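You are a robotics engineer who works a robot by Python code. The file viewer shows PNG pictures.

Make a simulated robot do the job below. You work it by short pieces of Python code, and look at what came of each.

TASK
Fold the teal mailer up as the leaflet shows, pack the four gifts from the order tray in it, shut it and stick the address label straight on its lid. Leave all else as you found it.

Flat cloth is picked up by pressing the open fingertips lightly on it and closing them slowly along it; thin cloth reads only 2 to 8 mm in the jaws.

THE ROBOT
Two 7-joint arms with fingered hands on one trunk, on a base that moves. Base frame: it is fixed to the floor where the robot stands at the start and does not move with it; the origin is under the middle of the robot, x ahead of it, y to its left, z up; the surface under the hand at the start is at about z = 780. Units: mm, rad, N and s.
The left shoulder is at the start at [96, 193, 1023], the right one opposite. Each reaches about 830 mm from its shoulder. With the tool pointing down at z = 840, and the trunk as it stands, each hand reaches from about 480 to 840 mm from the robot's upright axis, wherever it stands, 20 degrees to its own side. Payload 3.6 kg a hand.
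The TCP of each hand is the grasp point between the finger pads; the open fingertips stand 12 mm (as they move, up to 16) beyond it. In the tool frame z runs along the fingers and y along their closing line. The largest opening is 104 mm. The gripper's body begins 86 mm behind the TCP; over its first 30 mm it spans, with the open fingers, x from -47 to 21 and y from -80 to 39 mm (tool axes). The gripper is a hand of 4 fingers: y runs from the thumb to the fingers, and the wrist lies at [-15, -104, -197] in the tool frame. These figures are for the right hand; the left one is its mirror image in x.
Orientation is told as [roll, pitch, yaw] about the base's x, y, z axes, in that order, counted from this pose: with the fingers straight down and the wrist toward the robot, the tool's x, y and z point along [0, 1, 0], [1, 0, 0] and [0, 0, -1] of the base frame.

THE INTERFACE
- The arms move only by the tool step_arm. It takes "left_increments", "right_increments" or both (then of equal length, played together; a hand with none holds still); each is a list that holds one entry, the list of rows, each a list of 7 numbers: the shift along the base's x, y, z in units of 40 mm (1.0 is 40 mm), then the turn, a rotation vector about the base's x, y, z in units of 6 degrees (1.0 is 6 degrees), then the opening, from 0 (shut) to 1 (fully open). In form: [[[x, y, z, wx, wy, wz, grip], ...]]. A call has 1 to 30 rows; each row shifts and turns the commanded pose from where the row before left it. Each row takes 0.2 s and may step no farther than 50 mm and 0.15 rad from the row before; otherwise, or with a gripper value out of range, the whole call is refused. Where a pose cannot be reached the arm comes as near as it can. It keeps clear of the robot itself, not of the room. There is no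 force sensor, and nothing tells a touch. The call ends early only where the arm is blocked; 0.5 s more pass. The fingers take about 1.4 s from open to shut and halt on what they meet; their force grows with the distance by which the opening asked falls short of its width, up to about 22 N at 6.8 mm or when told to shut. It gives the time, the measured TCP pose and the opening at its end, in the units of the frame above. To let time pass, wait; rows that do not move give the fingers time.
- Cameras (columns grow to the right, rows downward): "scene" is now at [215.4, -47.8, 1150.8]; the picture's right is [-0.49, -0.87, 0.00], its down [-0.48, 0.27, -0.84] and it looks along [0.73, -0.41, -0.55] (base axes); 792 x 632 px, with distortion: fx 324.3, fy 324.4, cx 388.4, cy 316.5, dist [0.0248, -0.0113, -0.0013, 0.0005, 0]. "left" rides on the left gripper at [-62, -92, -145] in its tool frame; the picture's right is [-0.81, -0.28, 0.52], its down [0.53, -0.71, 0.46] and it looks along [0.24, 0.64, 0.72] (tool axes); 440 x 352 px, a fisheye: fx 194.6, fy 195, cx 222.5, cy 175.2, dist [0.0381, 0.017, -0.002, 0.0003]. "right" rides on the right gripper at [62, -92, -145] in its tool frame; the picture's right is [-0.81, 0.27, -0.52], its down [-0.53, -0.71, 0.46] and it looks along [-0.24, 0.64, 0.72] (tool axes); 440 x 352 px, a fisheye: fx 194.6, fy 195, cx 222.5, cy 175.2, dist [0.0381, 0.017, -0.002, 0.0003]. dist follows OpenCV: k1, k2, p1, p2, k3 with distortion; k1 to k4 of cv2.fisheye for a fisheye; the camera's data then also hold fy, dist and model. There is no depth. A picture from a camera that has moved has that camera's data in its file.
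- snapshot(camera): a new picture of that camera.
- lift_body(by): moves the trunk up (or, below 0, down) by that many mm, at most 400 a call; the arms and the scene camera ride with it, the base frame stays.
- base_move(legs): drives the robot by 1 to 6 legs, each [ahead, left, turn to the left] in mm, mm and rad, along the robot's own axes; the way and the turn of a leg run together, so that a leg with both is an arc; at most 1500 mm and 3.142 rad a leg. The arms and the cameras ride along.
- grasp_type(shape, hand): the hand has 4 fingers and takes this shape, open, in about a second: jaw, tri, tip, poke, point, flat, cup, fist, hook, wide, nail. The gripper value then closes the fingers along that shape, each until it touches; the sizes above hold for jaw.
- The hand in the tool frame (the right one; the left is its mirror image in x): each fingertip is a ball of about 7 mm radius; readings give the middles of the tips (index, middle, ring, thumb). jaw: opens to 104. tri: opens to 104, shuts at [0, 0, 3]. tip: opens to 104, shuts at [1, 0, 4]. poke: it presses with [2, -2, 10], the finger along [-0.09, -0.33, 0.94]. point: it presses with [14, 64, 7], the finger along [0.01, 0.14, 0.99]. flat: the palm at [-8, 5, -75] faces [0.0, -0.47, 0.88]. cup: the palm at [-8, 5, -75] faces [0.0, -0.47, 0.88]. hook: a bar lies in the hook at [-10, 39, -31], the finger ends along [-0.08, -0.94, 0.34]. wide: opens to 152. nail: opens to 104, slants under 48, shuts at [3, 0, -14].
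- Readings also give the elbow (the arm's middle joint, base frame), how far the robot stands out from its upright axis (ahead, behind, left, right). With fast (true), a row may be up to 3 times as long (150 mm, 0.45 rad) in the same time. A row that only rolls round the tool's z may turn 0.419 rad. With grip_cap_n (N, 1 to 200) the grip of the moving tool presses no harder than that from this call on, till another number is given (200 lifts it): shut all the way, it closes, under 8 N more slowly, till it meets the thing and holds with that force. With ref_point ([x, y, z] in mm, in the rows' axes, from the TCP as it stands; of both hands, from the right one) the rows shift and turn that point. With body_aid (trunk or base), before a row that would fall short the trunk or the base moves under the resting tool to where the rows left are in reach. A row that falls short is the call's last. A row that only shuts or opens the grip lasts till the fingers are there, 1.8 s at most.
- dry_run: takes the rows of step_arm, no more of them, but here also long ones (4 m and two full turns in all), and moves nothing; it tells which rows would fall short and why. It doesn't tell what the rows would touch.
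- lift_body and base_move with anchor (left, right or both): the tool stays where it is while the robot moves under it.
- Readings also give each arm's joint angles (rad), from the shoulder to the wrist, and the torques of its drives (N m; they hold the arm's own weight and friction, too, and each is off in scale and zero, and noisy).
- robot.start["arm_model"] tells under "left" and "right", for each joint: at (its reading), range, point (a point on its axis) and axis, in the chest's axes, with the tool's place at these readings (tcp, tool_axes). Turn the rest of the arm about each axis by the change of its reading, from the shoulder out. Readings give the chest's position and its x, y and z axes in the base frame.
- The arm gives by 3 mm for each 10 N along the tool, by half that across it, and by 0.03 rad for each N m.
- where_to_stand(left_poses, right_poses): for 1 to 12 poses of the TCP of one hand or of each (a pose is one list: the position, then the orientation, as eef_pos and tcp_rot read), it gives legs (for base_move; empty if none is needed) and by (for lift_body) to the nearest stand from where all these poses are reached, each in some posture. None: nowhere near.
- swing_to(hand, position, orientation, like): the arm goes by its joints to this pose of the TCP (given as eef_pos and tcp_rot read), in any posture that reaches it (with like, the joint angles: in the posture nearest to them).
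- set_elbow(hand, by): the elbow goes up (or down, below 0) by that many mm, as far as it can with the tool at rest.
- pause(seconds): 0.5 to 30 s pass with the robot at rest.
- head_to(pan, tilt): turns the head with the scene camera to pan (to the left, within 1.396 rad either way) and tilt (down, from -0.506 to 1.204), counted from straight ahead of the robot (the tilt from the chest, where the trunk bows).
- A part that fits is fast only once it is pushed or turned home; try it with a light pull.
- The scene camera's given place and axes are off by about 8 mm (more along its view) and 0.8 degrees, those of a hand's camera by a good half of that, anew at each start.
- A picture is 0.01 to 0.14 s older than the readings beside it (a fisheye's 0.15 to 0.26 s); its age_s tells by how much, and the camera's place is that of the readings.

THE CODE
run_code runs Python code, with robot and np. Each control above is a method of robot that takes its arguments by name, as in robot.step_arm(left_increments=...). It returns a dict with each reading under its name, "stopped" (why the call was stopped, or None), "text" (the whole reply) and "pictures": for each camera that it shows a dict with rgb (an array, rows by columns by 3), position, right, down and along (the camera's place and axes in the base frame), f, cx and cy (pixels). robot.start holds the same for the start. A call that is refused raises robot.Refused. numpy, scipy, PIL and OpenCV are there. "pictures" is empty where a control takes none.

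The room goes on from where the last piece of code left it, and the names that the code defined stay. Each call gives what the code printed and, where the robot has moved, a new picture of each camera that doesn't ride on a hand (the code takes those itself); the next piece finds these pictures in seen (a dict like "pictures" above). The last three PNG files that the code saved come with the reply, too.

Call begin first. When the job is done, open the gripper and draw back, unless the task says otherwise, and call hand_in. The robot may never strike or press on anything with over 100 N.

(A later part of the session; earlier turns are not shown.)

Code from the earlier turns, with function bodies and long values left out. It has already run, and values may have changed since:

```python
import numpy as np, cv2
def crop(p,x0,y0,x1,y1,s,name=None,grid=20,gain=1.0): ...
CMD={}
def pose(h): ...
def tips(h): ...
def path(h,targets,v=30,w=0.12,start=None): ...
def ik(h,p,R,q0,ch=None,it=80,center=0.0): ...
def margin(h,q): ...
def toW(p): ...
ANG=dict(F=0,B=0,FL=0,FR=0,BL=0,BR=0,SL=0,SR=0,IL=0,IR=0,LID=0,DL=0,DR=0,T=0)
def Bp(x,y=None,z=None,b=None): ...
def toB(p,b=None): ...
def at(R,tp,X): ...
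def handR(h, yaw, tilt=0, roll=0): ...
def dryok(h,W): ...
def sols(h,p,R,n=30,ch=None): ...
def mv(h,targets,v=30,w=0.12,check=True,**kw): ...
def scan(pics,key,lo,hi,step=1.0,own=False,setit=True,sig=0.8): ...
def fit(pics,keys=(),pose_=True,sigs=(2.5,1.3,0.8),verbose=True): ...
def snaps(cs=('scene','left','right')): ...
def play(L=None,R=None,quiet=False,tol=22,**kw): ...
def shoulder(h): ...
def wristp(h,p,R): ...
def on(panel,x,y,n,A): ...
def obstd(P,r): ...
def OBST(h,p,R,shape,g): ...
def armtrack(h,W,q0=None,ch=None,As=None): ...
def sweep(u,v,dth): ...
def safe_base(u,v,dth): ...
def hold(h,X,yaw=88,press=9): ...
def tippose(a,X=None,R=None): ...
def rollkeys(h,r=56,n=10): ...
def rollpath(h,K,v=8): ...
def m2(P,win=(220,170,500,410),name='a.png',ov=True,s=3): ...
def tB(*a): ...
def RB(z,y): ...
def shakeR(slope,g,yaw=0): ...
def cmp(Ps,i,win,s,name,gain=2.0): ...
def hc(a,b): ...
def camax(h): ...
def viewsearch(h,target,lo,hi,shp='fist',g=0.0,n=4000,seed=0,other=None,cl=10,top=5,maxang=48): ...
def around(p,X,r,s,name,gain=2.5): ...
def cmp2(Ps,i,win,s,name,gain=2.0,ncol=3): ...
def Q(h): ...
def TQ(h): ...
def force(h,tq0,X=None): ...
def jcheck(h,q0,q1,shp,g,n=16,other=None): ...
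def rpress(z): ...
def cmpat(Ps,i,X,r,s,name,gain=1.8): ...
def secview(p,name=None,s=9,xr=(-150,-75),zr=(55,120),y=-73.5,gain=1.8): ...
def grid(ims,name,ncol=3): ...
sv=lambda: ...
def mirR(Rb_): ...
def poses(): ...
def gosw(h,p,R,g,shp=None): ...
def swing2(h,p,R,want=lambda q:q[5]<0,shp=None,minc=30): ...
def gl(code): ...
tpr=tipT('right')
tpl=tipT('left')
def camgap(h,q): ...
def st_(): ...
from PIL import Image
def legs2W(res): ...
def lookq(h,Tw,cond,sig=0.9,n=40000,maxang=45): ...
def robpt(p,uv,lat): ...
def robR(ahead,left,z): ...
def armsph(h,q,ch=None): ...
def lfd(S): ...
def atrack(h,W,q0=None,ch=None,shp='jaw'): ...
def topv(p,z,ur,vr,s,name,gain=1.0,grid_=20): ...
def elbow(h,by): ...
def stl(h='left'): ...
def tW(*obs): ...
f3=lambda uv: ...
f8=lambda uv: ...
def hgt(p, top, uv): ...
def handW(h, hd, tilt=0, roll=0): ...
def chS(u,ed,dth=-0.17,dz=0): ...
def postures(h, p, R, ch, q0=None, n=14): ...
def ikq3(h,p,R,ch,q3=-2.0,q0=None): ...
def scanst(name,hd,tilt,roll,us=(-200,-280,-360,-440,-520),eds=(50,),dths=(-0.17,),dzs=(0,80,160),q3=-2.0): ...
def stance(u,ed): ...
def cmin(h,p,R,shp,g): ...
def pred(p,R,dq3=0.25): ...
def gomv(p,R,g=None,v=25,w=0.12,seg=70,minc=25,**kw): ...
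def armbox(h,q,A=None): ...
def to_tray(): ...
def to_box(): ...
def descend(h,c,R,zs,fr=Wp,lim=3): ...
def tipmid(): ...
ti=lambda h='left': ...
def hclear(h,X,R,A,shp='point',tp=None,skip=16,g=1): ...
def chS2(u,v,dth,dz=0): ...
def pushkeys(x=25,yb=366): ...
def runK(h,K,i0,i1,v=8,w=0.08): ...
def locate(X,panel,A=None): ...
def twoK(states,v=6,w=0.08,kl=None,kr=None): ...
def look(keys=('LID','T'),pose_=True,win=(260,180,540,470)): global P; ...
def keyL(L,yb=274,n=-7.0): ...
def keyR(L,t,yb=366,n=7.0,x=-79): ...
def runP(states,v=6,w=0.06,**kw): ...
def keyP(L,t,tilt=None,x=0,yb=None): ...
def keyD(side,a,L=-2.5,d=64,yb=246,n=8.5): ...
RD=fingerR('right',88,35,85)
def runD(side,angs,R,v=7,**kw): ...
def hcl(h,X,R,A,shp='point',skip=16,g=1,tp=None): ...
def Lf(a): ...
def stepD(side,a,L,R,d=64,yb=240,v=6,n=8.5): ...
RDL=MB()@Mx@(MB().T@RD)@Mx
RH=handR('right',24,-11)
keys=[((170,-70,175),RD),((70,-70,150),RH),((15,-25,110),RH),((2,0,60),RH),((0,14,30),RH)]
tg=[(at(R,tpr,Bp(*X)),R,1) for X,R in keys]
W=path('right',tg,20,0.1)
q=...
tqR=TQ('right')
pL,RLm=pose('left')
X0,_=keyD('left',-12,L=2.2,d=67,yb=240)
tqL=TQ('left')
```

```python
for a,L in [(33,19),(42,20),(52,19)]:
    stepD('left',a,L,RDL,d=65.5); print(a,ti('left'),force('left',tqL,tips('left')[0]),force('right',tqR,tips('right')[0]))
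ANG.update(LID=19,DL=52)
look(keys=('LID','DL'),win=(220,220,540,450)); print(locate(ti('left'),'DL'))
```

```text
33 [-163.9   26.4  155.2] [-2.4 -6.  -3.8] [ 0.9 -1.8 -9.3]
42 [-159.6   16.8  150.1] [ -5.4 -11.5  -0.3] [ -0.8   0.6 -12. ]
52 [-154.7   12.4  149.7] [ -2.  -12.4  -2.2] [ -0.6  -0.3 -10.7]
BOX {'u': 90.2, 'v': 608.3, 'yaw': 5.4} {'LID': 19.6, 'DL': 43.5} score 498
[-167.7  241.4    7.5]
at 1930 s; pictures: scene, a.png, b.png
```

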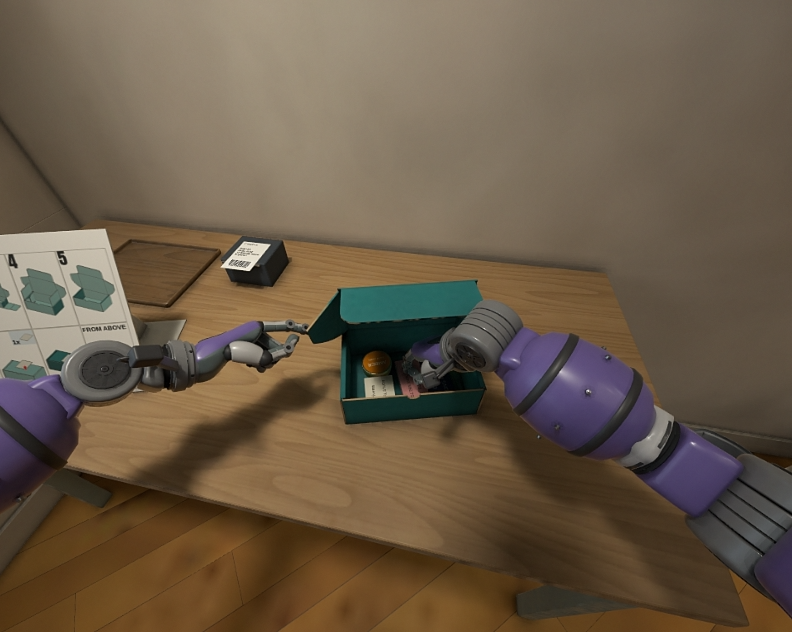

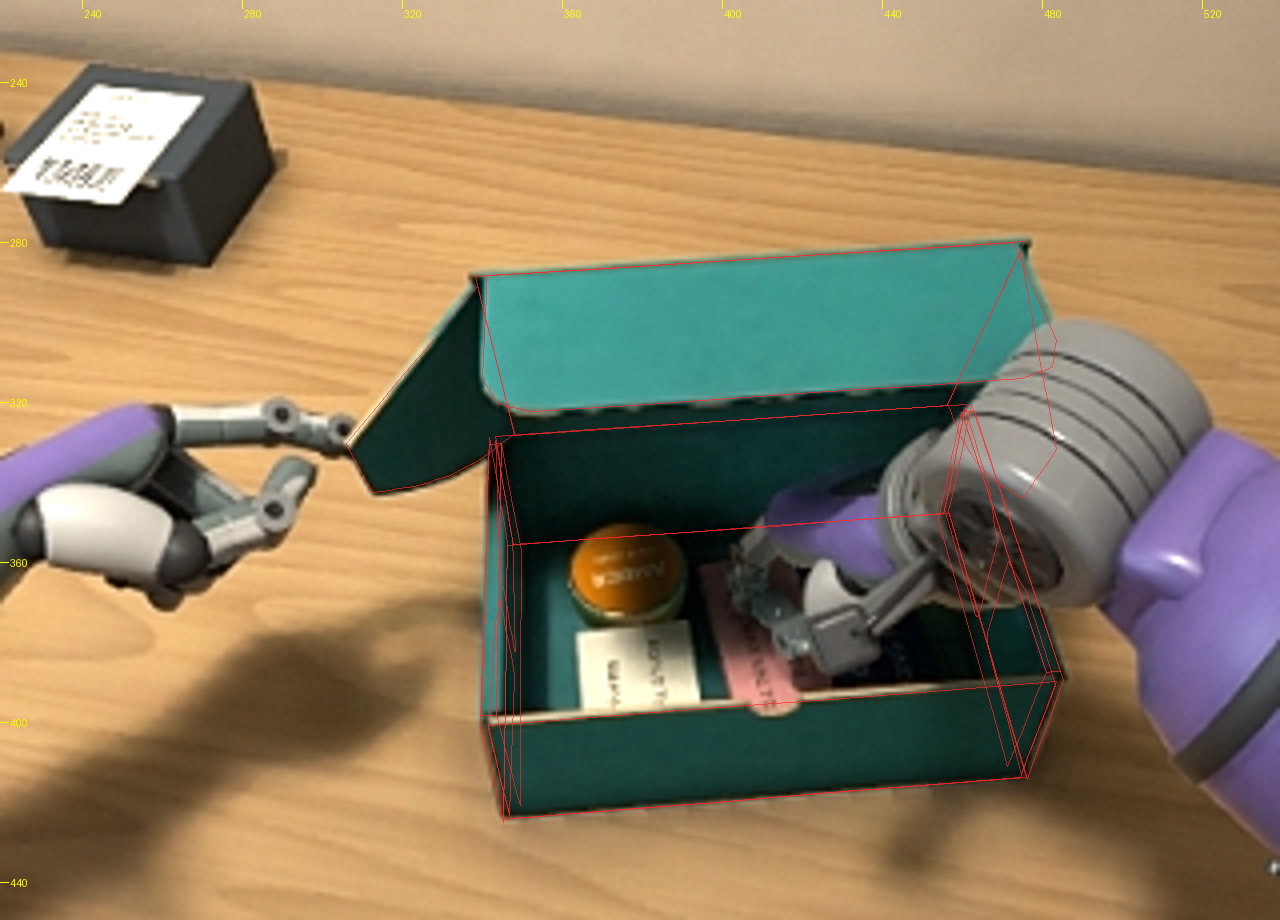

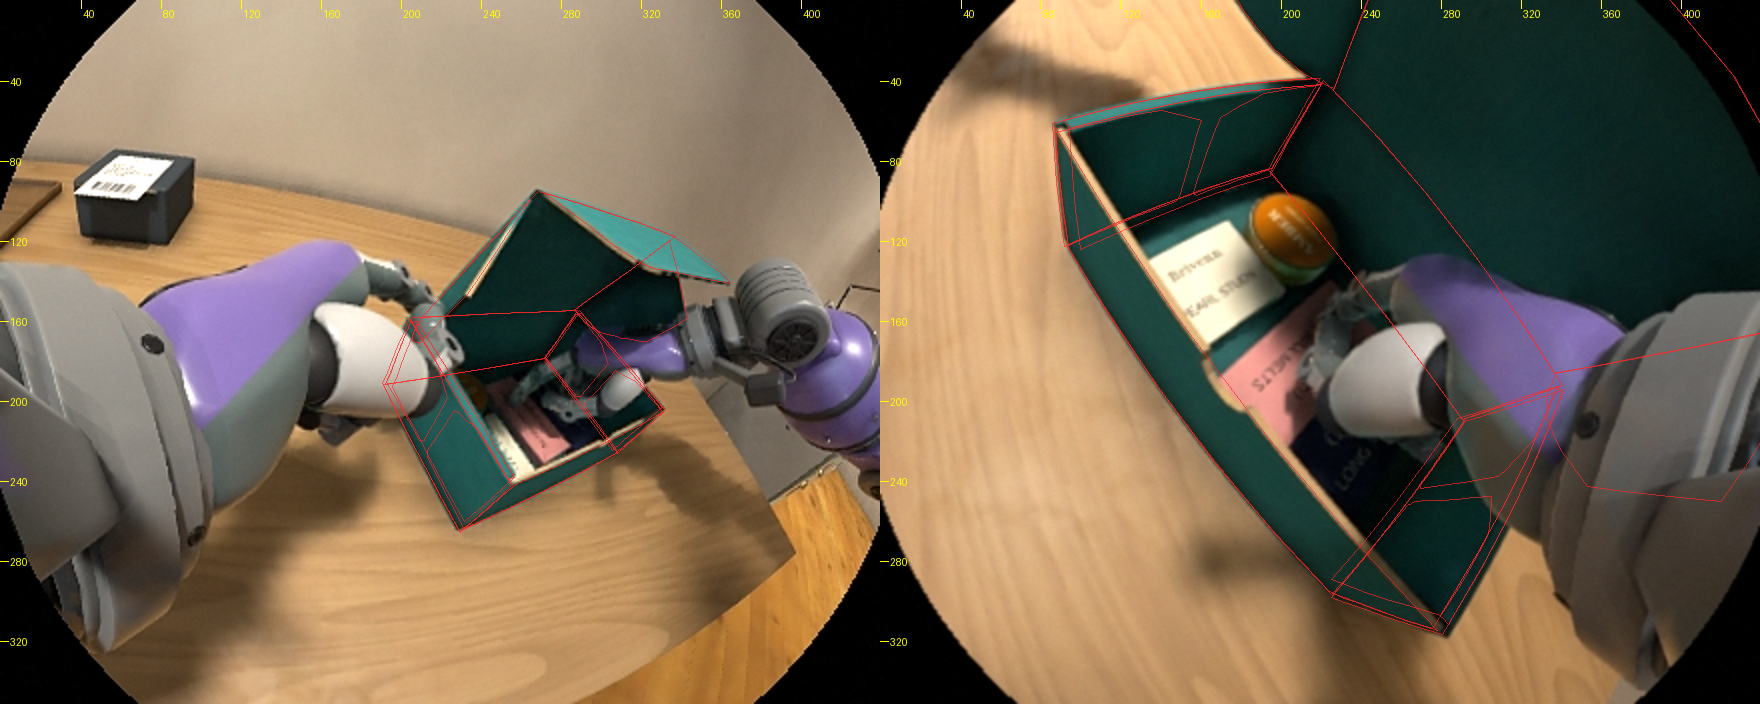

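```python
p,R=CMD['right']; mv('right',[(p+[0,0,-2.5],R,1)],v=8,check=False,quiet=True); print(force('right',tqR,tips('right')[0]))
for a,L in [(55,17),(62,15),(70,13)]:
    stepD('left',a,L,RDL,d=65); print(a,ti('left'),force('left',tqL,tips('left')[0]),force('right',tqR,tips('right')[0]))
ANG.update(LID=15,DL=68)
look(keys=('LID','DL'),win=(220,220,540,450)); print(locate(ti('left'),'DL'))
```

```text
[ -1.4   1.6 -14.9]
55 [-151.7   10.6  150.5] [ -1.7 -11.   -0.7] [ -2.    2.2 -14.9]
62 [-142.6   -1.4  150.7] [-1.5 -5.1 -1.8] [ -3.4   4.3 -15.9]
70 [-134.    -0.4  151.8] [-0.5 -2.6 -3.3] [ -2.2   1.8 -14. ]
BOX {'u': 90.1, 'v': 609.9, 'yaw': 5.7} {'LID': 11.1, 'DL': 71.7} score 494
[-178.   240.4    5.8]
at 1934 s; pictures: scene, a.png, b.png
```

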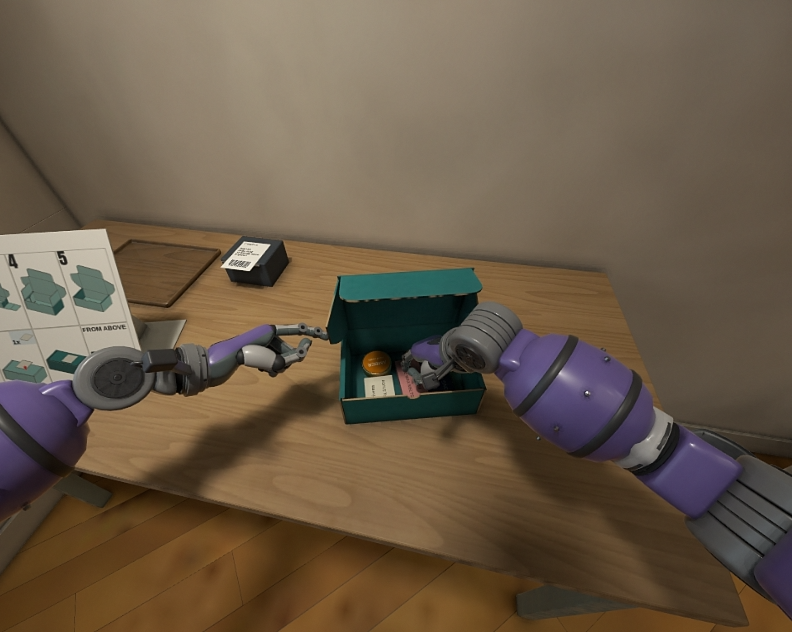

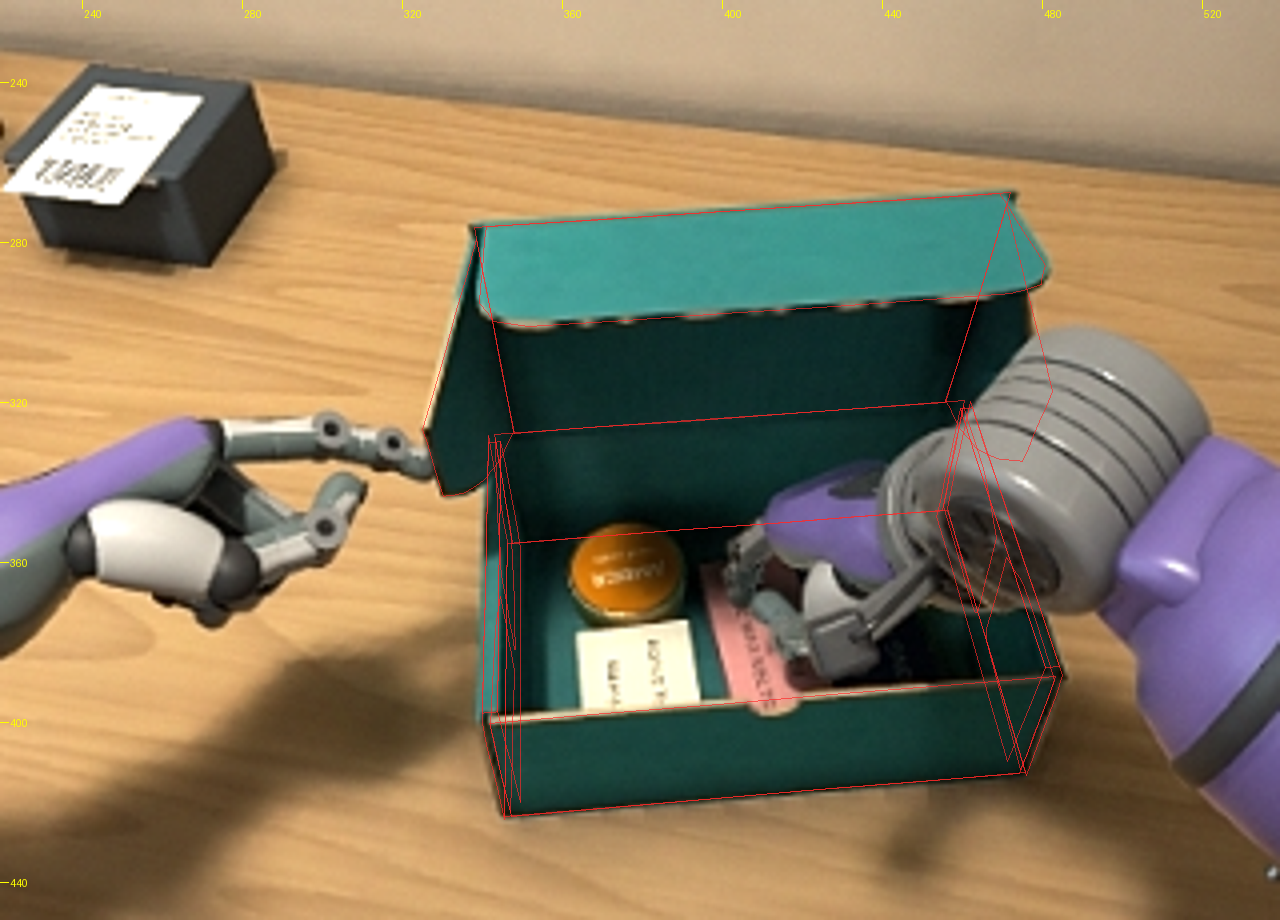

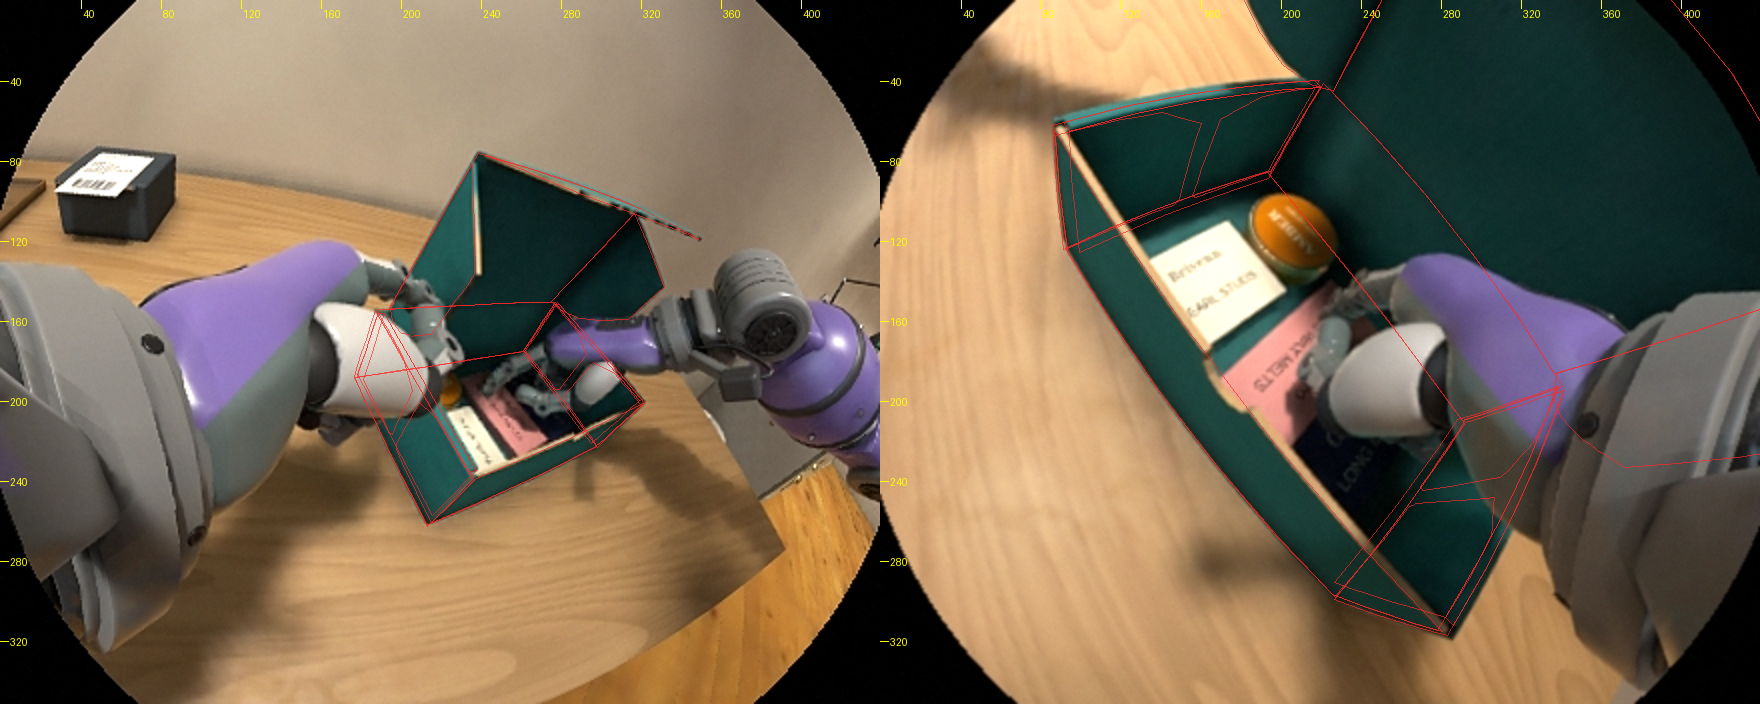

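```python
for a,L in [(72,10),(80,8.5),(90,6.5)]:
    stepD('left',a,L,RDL,d=57); print(a,ti('left'),force('left',tqL,tips('left')[0]),force('right',tqR,tips('right')[0]))
ANG.update(LID=7,DL=90)
robot.pause(seconds=0.5); P=snaps(); fit(P,('LID','DL')); loc=locate(ti('left'),'DL'); print(loc)
assert -176<loc[0]<-158
for a,L in [(99,4.5),(107,3),(115,1.5)]:
    stepD('left',a,L,RDL,d=57); print(a,ti('left'),force('left',tqL,tips('left')[0]),force('right',tqR,tips('right')[0]))
ANG.update(LID=1,DL=116)
look(keys=('LID','DL'),win=(220,220,540,450)); print(locate(ti('left'),'DL'))
```

```text
72 [-129.4   12.4  158.2] [-2.1 -4.3 -1.8] [ -0.7  -0.5 -14.9]
80 [-122.8   10.7  158.4] [ 0.4 -2.5 -1.5] [ -1.3   1.3 -17.5]
90 [-111.4   11.   160.6] [ 0.9 -1.9 -1.1] [ -0.1  -1.1 -14.3]
BOX {'u': 89.9, 'v': 609.6, 'yaw': 6.0} {'LID': 4.7, 'DL': 94.4} score 515
[-166.7  240.4    9.8]
99 [-102.4   13.1  162.8] [ 3.   0.8 -2.7] [ -0.   -1.4 -15.3]
107 [-93.9  15.9 164.6] [ 3.7  1.4 -3. ] [  2.1  -3.8 -12.5]
115 [-87.6  20.1 167.3] [ 4.3  2.  -2.1] [  1.6  -3.3 -13.1]
BOX {'u': 90.0, 'v': 608.3, 'yaw': 5.5} {'LID': 1.4, 'DL': 117.7} score 516
[-165.   243.4   10.2]
at 1940 s; pictures: scene, a.png, b.png
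```

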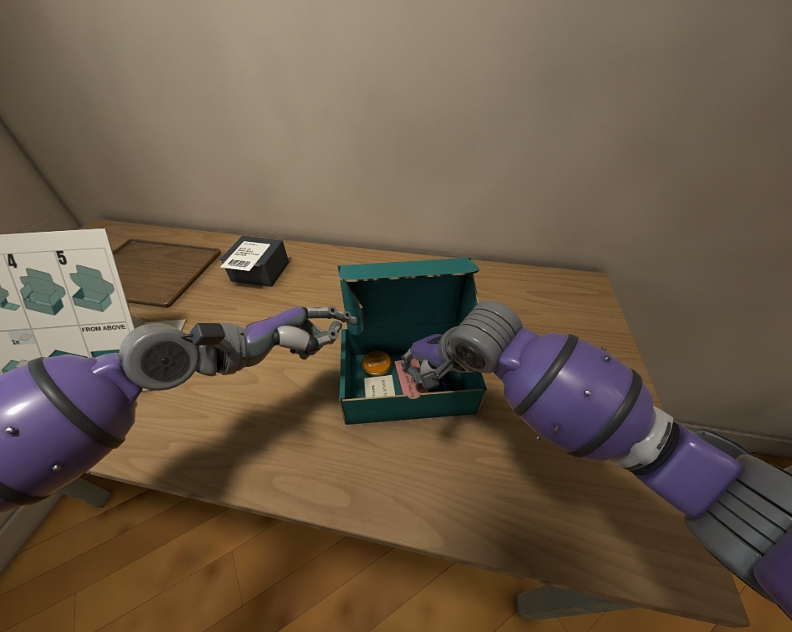

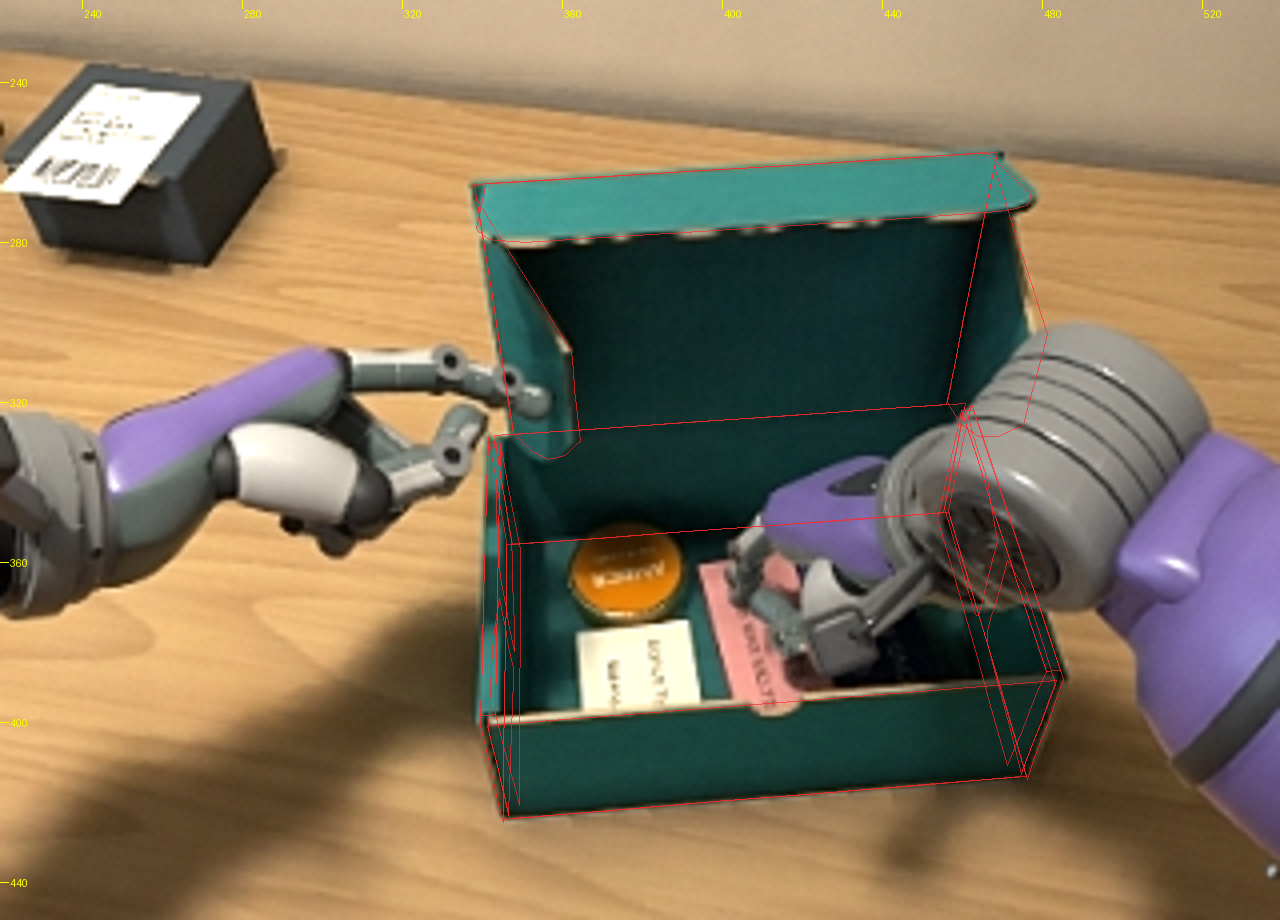

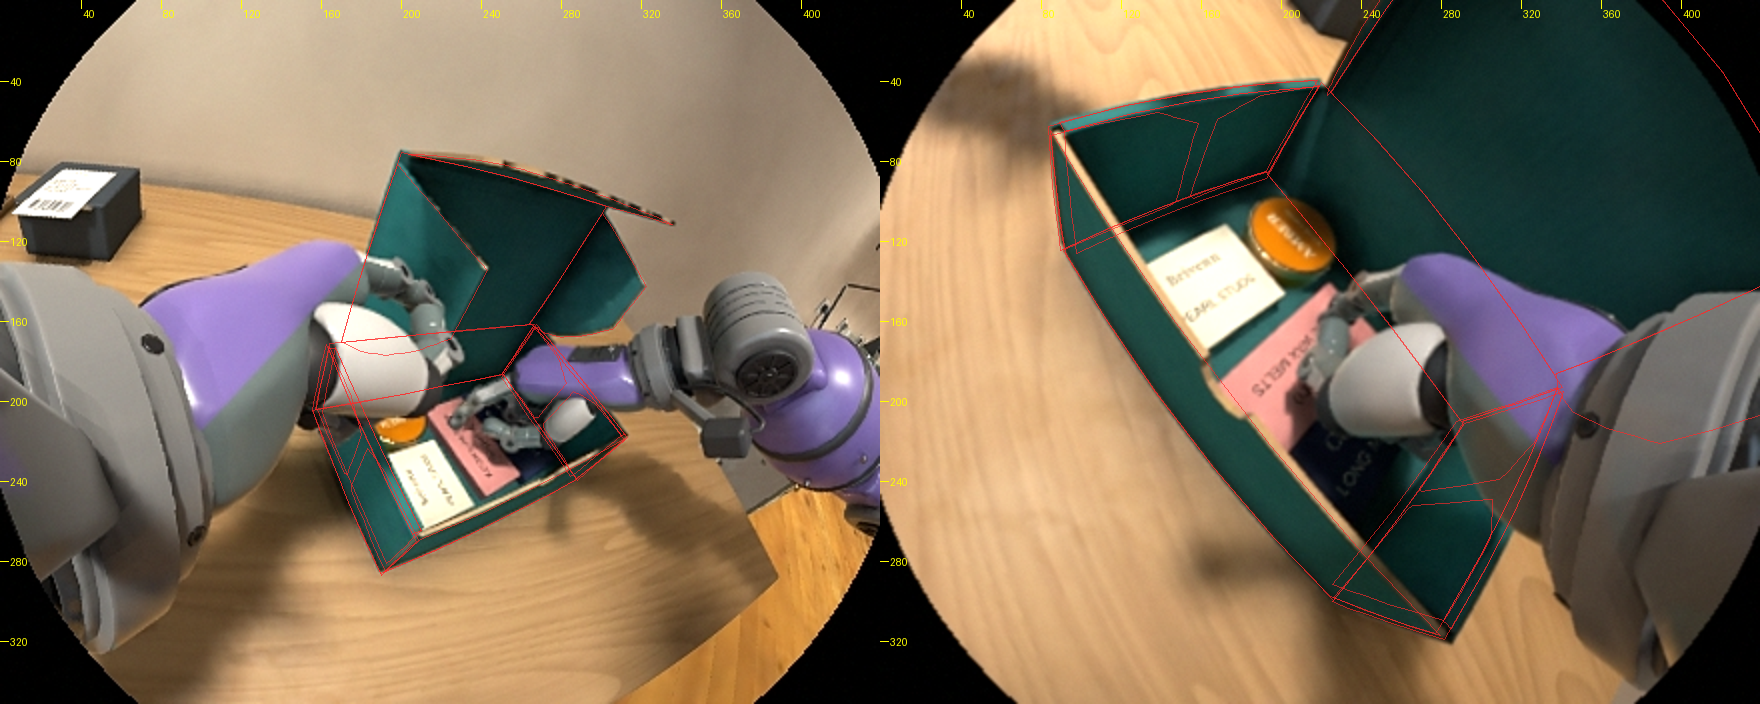

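```python
robot.pause(seconds=5)
for a,L in [(100,2),(85,2),(70,2)]:
    stepD('left',a,L,RDL,d=58,v=10)
mv('left',[(at(RDL,tpl,Bp(-170,10,162)),RDL,1)],v=10,quiet=True)
p,R=CMD['right']; mv('right',[(p+[0,0,18],R,1)],v=6,quiet=True)
mv('right',[(at(RH,tpr,Bp(*X)),RH,1) for X in [(2,0,60),(15,-25,110),(70,-70,150)]],v=15,quiet=True)
ANG.update(LID=2,DL=89,DR=88)
look(keys=('LID','DL','DR','T'),win=(220,220,540,450))
```

```text
BOX {'u': 90.4, 'v': 607.5, 'yaw': 5.5} {'LID': 0.6, 'DL': 89.0, 'DR': 89.5, 'T': 70.3} score 662
at 1954 s; pictures: scene, a.png, b.png
```

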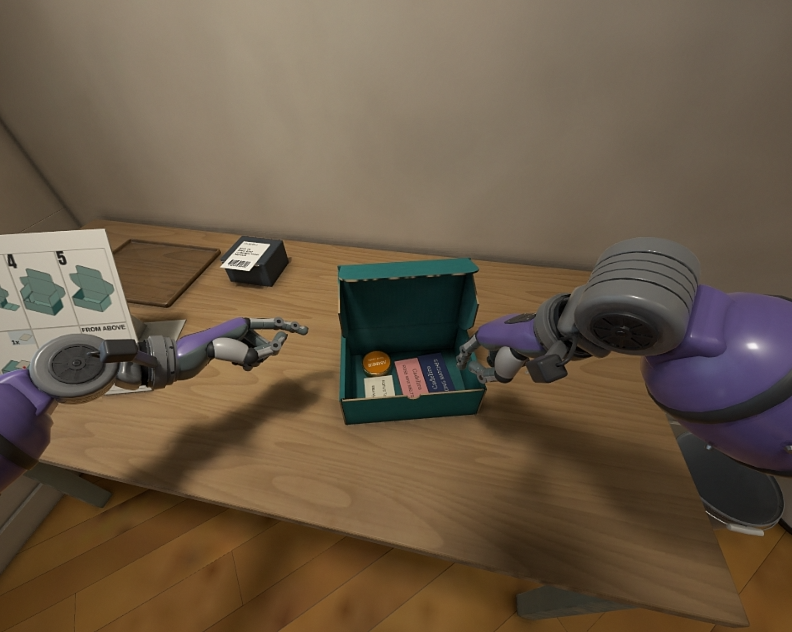

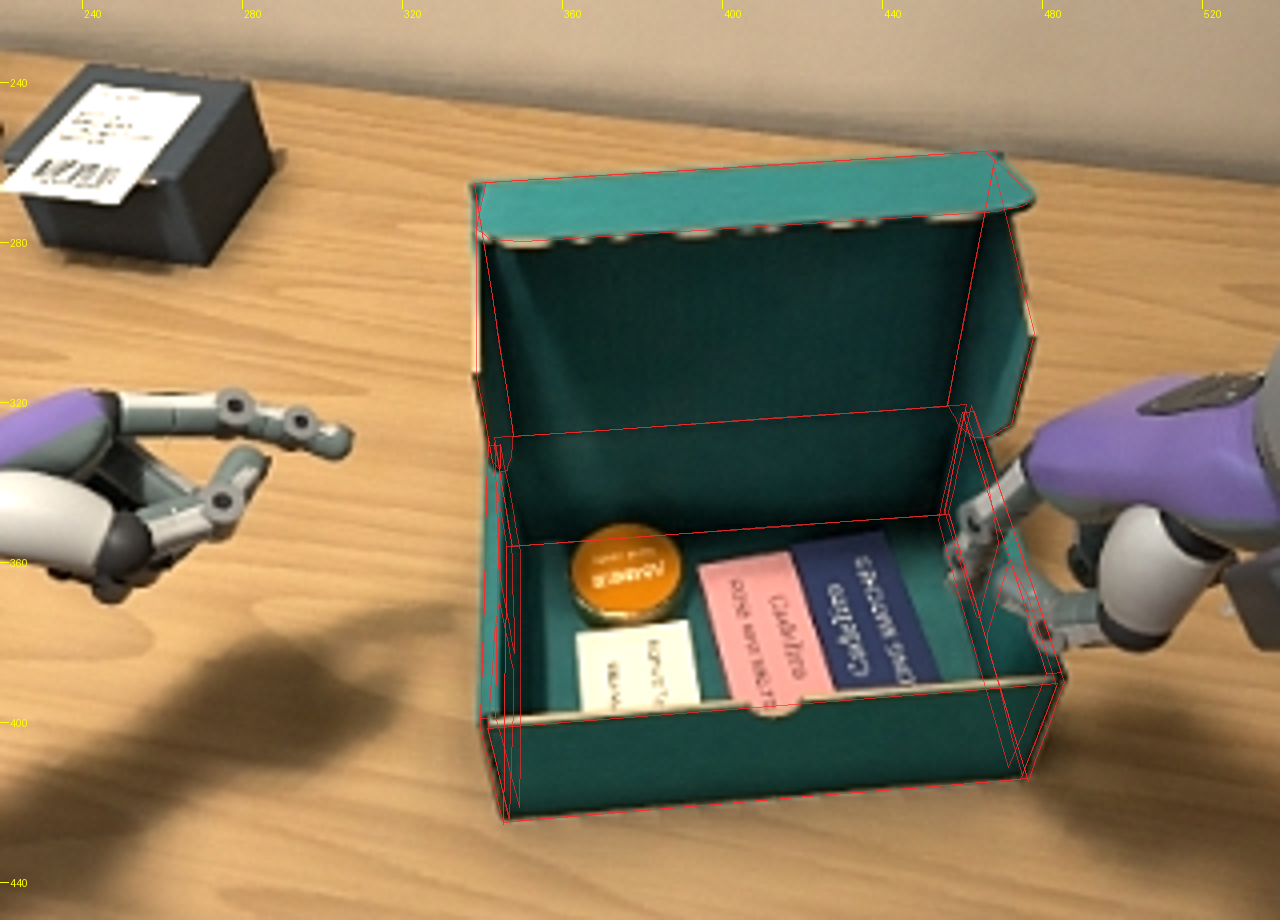

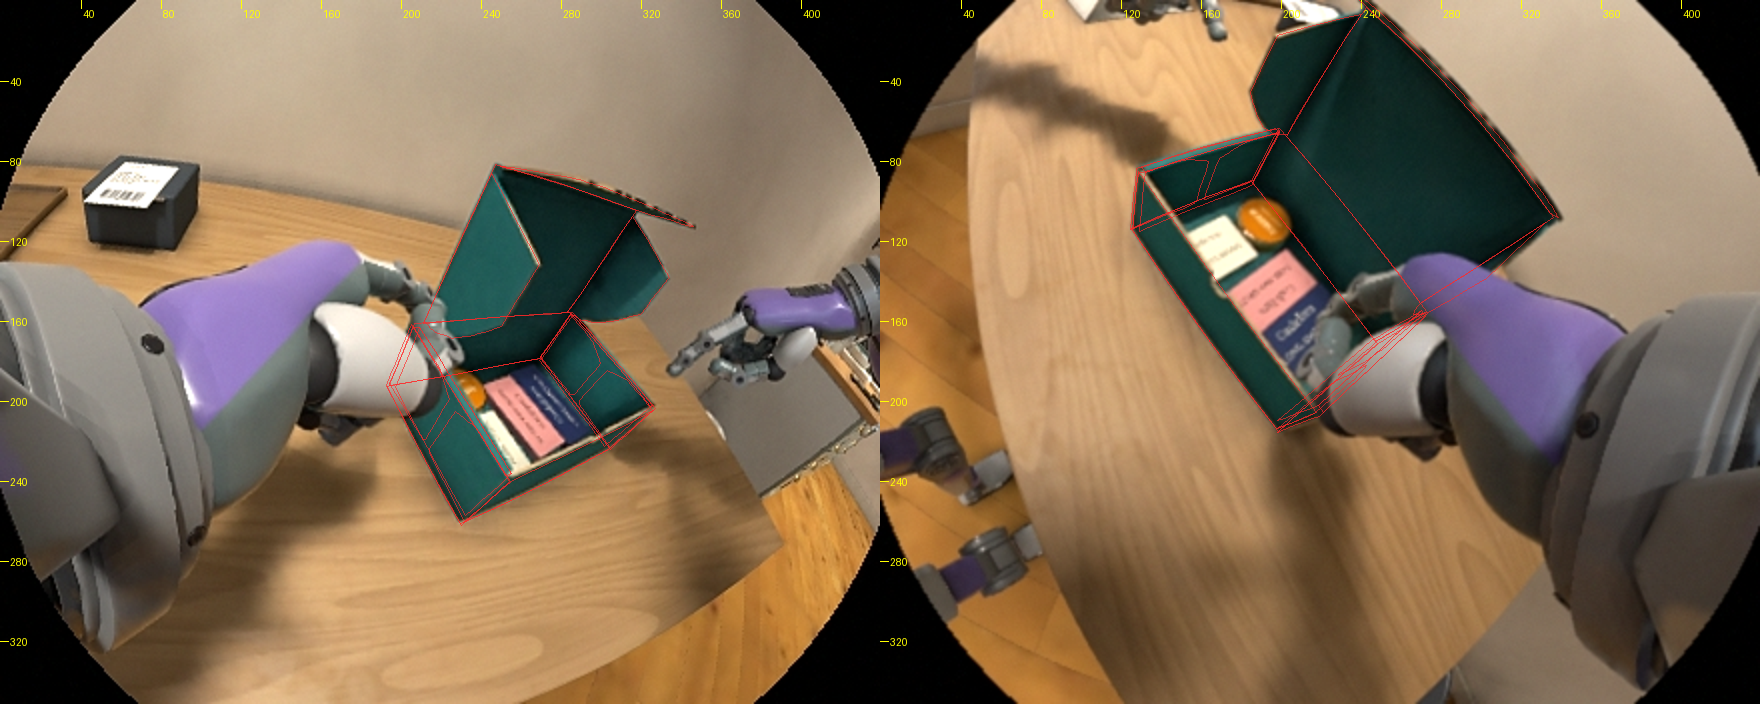

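```python
a=crop(P[2],115,50,235,150,7,None,gain=2.6); b=crop(P[1],245,140,345,240,7,None,gain=2.6)
im=Image.new('RGB',(a.width+b.width,a.height)); im.paste(a,(0,0)); im.paste(b,(a.width,0)); im.save('a.png')
crop(P[0],325,310,500,430,9,'b.png',gain=2.2)
for k,lo,hi in [('IL',165,190),('IR',165,190),('SL',80,100),('SR',80,100),('F',80,100),('B',80,100)]:
    print(k,scan(P,k,lo,hi))
```

```text
IL 184.0
IR 179.0
SL 90.0
SR 90.0
F 89.0
B 89.0
at 1954 s; pictures: a.png, b.png
```

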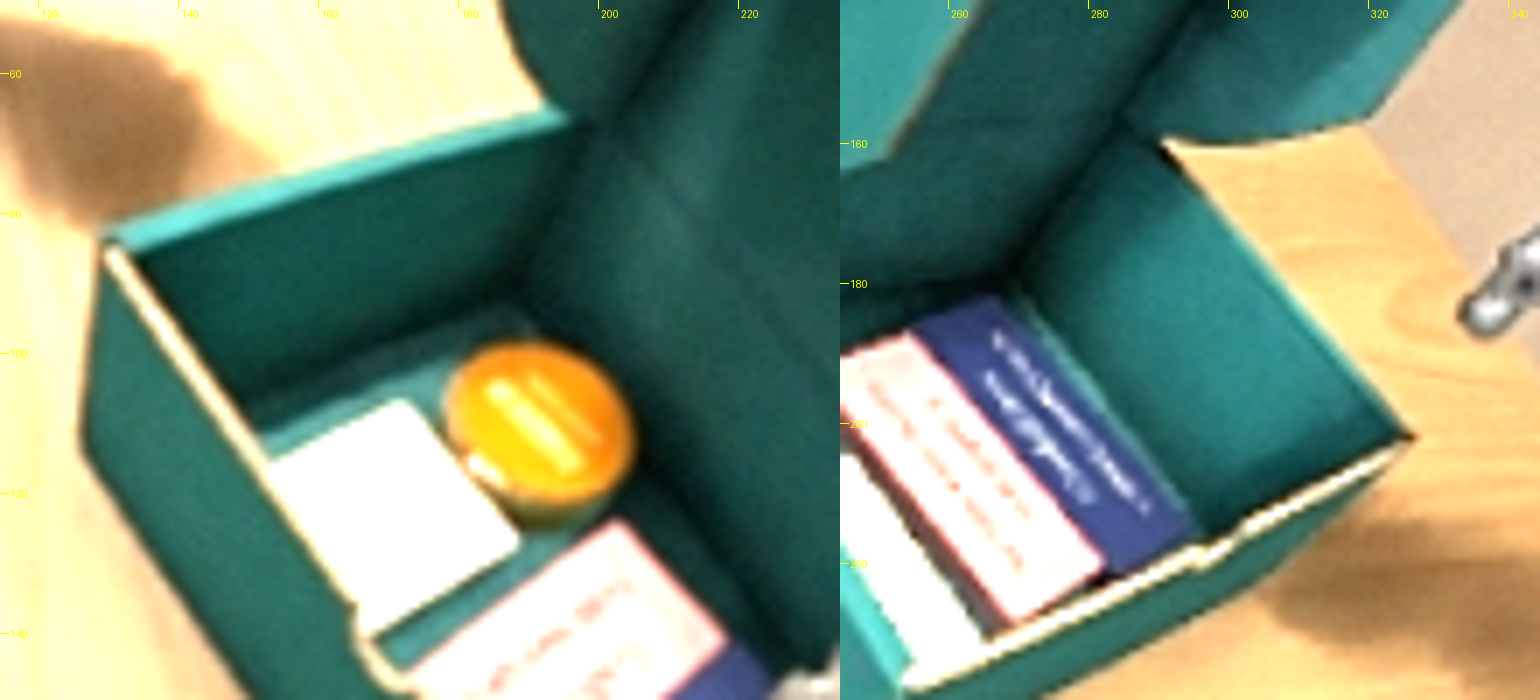

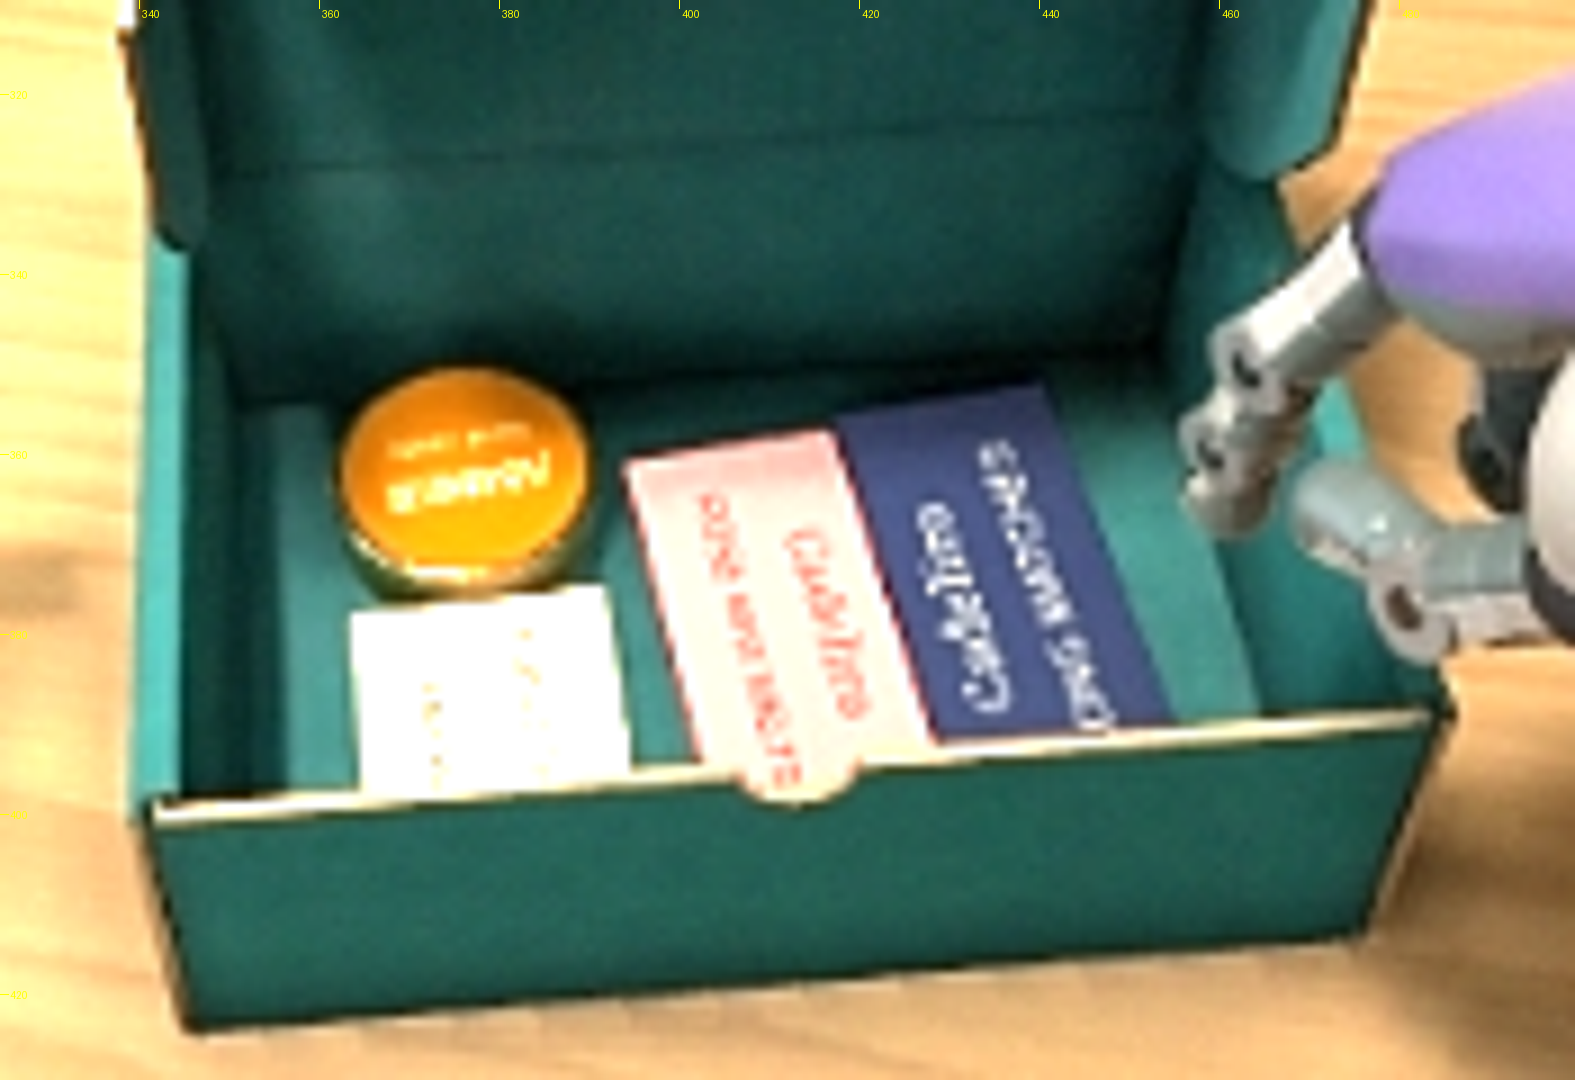

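```python
def keyL(L,r,x=0,n=8.5,T=None):
    A=dict(ANG,LID=L); 
    if T is not None: A['T']=T
    return on('LID',x,160.5+r,n,A)
def keyT(L,T,s=62,x=0,n=8.5):
    A=dict(ANG,LID=L,T=T); return on('T',x,310.3+s,n,A)
KL=[(0.6,132),(15,128),(30,112),(42,88),(50,72),(56,64),(65,64),(80,70),(90,75)]
for yaw,tilt,roll in [(90,5,0),(80,5,0),(75,10,0)]:
    R=handR('left',yaw,tilt,roll); print('--',yaw,tilt,roll); q=Q('left')
    for L,r in KL:
        X,A=keyL(L,r); p=at(R,tpl,X); s=[x for x in sols('left',p,R,n=8) if x[0][5]<0]
        print(L,r,toB(X).round(0),[(a,b) for a,b,_ in hcl('left',X,R,dict(A,T=70 if L<55 else 95))[:2]],[(np.round(x[0],2).tolist(),round(x[1],2),camgap('left',x[0])) for x in s[:1]], round(np.linalg.norm(wristp('left',p,R)-shoulder('left'))))
```

```text
-- 90 5 0
0.6 132 [  0.  88. 217.] [('T', -1.4), ('LID', -1.4)] [([1.63, 0.29, -0.92, 0.87, 1.61, -1.39, -1.08], 0.62, 3)] 569
15 128 [  0.  55. 211.] [('T', 1.8), ('LID', 1.8)] [([1.81, 0.49, -1.46, 1.13, 2.03, -1.09, -1.01], 0.83, 25)] 538
30 112 [  0.  31. 187.] [('LID', 7.4), ('T', 13.1)] [([1.46, 0.45, -0.93, 1.28, 1.57, -1.31, -0.89], 0.7, 14)] 517
42 88 [ -0.  27. 157.] [('LID', 10.2), ('DL', 32.7)] [([1.41, 0.45, -0.93, 1.27, 1.55, -1.27, -0.93], 0.73, 16)] 518
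50 72 [ -0.  29. 138.] [('LID', 11.8), ('DL', 37.2)] [([1.38, 0.43, -0.93, 1.23, 1.54, -1.25, -0.97], 0.75, 17)] 525
56 64 [ -0.  31. 128.] [('LID', 12.8), ('DL', 40.1)] [([1.37, 0.42, -0.93, 1.2, 1.54, -1.24, -1.0], 0.76, 17)] 528
65 64 [ -0.  24. 120.] [('LID', 14.1), ('DL', 43.6)] [([1.7, 0.53, -1.6, 1.23, 2.06, -0.88, -1.08], 0.8, 40)] 525
80 70 [ -0.  11. 106.] [('LID', 15.6), ('DL', 43.0)] [([1.3, 0.45, -0.93, 1.28, 1.51, -1.2, -0.97], 0.8, 21)] 516
90 75 [ 0.  3. 95.] [('LID', 15.9), ('DL', 40.4)] [([1.27, 0.46, -0.94, 1.3, 1.5, -1.18, -0.97], 0.82, 23)] 513
-- 80 5 0
0.6 132 [  0.  88. 217.] [('T', -3.6), ('LID', -2.2)] [([1.56, 0.4, -0.93, 1.14, 1.53, -1.27, -0.79], 0.73, 20)] 537
15 128 [  0.  55. 211.] [('T', -2.8), ('LID', -2.8)] [([1.49, 0.49, -0.93, 1.35, 1.51, -1.25, -0.67], 0.76, 26)] 505
30 112 [  0.  31. 187.] [('LID', 2.2), ('T', 3.3)] [([1.41, 0.53, -0.94, 1.47, 1.47, -1.2, -0.63], 0.8, 31)] 485
42 88 [ -0.  27. 157.] [('LID', 7.9), ('T', 20.0)] [([1.57, 0.62, -1.31, 1.46, 1.68, -0.94, -0.66], 1.02, 45)] 486
50 72 [ -0.  29. 138.] [('LID', 11.2), ('DL', 29.1)] [([1.33, 0.51, -0.94, 1.42, 1.43, -1.14, -0.7], 0.87, 33)] 493
56 64 [ -0.  31. 128.] [('LID', 12.6), ('DL', 33.0)] [([1.31, 0.5, -0.94, 1.4, 1.43, -1.13, -0.72], 0.88, 33)] 497
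65 64 [ -0.  24. 120.] [('LID', 14.0), ('DL', 38.3)] [([1.29, 0.51, -0.94, 1.42, 1.42, -1.11, -0.72], 0.89, 35)] 493
80 70 [ -0.  11. 106.] [('LID', 15.5), ('DL', 39.2)] [([1.25, 0.53, -0.95, 1.47, 1.39, -1.09, -0.7], 0.92, 37)] 485
90 75 [ 0.  3. 95.] [('LID', 15.9), ('DL', 38.2)] [([1.21, 0.54, -0.95, 1.48, 1.38, -1.07, -0.7], 0.94, 38)] 482
-- 75 10 0
0.6 132 [  0.  88. 217.] [('T', -7.6), ('LID', -2.2)] [([1.47, 0.47, -0.88, 1.28, 1.5, -1.17, -0.69], 0.84, 31)] 517
15 128 [  0.  55. 211.] [('T', -6.8), ('LID', -6.8)] [([1.4, 0.54, -0.89, 1.46, 1.47, -1.14, -0.59], 0.87, 37)] 486
30 112 [  0.  31. 187.] [('LID', -4.8), ('T', -4.5)] [([1.32, 0.58, -0.9, 1.57, 1.43, -1.09, -0.55], 0.92, 41)] 467
42 88 [ -0.  27. 157.] [('LID', 1.6), ('T', 10.5)] [([1.26, 0.58, -0.9, 1.55, 1.41, -1.05, -0.59], 0.96, 42)] 469
50 72 [ -0.  29. 138.] [('LID', 5.7), ('DL', 18.5)] [([1.67, 0.68, -1.59, 1.51, 1.83, -0.63, -0.66], 0.98, 61)] 477
56 64 [ -0.  31. 128.] [('LID', 8.8), ('DL', 22.3)] [([1.22, 0.55, -0.9, 1.49, 1.4, -1.01, -0.66], 0.95, 42)] 481
65 64 [ -0.  24. 120.] [('LID', 12.7), ('DL', 27.9)] [([1.2, 0.56, -0.9, 1.51, 1.39, -1.0, -0.66], 0.96, 43)] 478
80 70 [ -0.  11. 106.] [('LID', 15.1), ('DL', 31.9)] [([1.16, 0.58, -0.91, 1.55, 1.37, -0.97, -0.65], 0.97, 45)] 471
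90 75 [ 0.  3. 95.] [('LID', 15.6), ('DL', 31.1)] [([1.13, 0.58, -0.91, 1.56, 1.35, -0.95, -0.65], 0.95, 46)] 468
at 1954 s; pictures: none, as the robot has not moved
```

```python
def evalL(R,L,r,x,q3=-0.9,T=70):
    X,A=keyL(L,r,x); p=at(R,tpl,X); c=hcl('left',X,R,dict(A,T=T))[0]
    q=ikq3('left',p,R,None,q3,np.array([1.3,0.55,q3,1.45,1.45,-1.1,-0.7]))
    if q is None: return c[1],None,None,None
    return c[1],round(margin('left',q),2),round(camgap('left',q)),round(np.linalg.norm(wristp('left',p,R)-shoulder('left')))
res=[]
for yaw in (60,70,80,90):
    for tilt in (0,10,20,30):
        for roll in (-30,-15,0,15,30):
            R=handR('left',yaw,tilt,roll); e=[evalL(R,*k) for k in [(0.6,134,-30),(15,130,-25),(30,112,-15)]]
            if any(x[1] is None for x in e): continue
            res.append((min(x[0] for x in e),min(x[2] for x in e),min(x[1] for x in e),max(x[3] for x in e),yaw,tilt,roll))
res=[r for r in res if r[0]>-1 and r[1]>20]; res.sort(key=lambda r:-min(r[0]*8,r[1]))
for r in res[:14]: print(r)
```

```text
at 1954 s; pictures: none, as the robot has not moved
```

```python
res=[]
for x0 in (-30,-60,-85):
  for yaw in (50,60,70,80,90):
    for tilt in (0,10,20,35,50):
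        for roll in (-45,-30,-15,0,15,30,45):
            R=handR('left',yaw,tilt,roll); e=[evalL(R,*k) for k in [(0.6,136,x0),(15,132,x0),(30,115,x0*0.7)]]
            if any(x[1] is None for x in e): continue
            res.append((min(x[0] for x in e),min(x[2] for x in e),min(x[1] for x in e),max(x[3] for x in e),yaw,tilt,roll,x0))
res.sort(key=lambda r:-min(r[0]*8+16,r[1],r[2]*100))
for r in res[:20]: print(r)
print(toW(shoulder('left')),toW(shoulder('right')))
```

```text
(2.1, 22, 0.56, 561, 60, 0, 30, -60)
(3.0, 18, 0.54, 562, 60, 0, 30, -85)
(3.2, 17, 0.58, 553, 70, 0, 15, -30)
(3.2, 13, 0.56, 552, 70, 0, 15, -60)
(-0.4, 13, 0.62, 536, 80, 0, 0, -30)
(-0.4, 10, 0.61, 534, 80, 0, 0, -60)
(3.2, 10, 0.54, 552, 70, 0, 15, -85)
(-0.9, 31, 0.6, 561, 50, 0, 45, -85)
(-0.4, 8, 0.6, 534, 80, 0, 0, -85)
(-1.0, 14, 0.74, 532, 80, 10, 0, -85)
(-0.1, 6, 0.43, 597, 60, 0, 45, -30)
(-1.6, 38, 0.68, 521, 60, 0, 15, -30)
(-1.6, 30, 0.69, 507, 70, 0, 0, -30)
(-1.6, 35, 0.68, 520, 60, 0, 15, -60)
(-1.6, 28, 0.69, 505, 70, 0, 0, -60)
(-1.6, 32, 0.67, 520, 60, 0, 15, -85)
(-1.6, 19, 0.6, 572, 60, 10, 45, -85)
(-1.6, 25, 0.69, 504, 70, 0, 0, -85)
(-0.4, 3, 0.59, 573, 80, 10, 15, -30)
(2.7, 3, 0.53, 577, 70, 10, 30, -85)
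[-119.63  138.57  446.43] [265.49 145.29 446.35]
at 1954 s; pictures: none, as the robot has not moved
```

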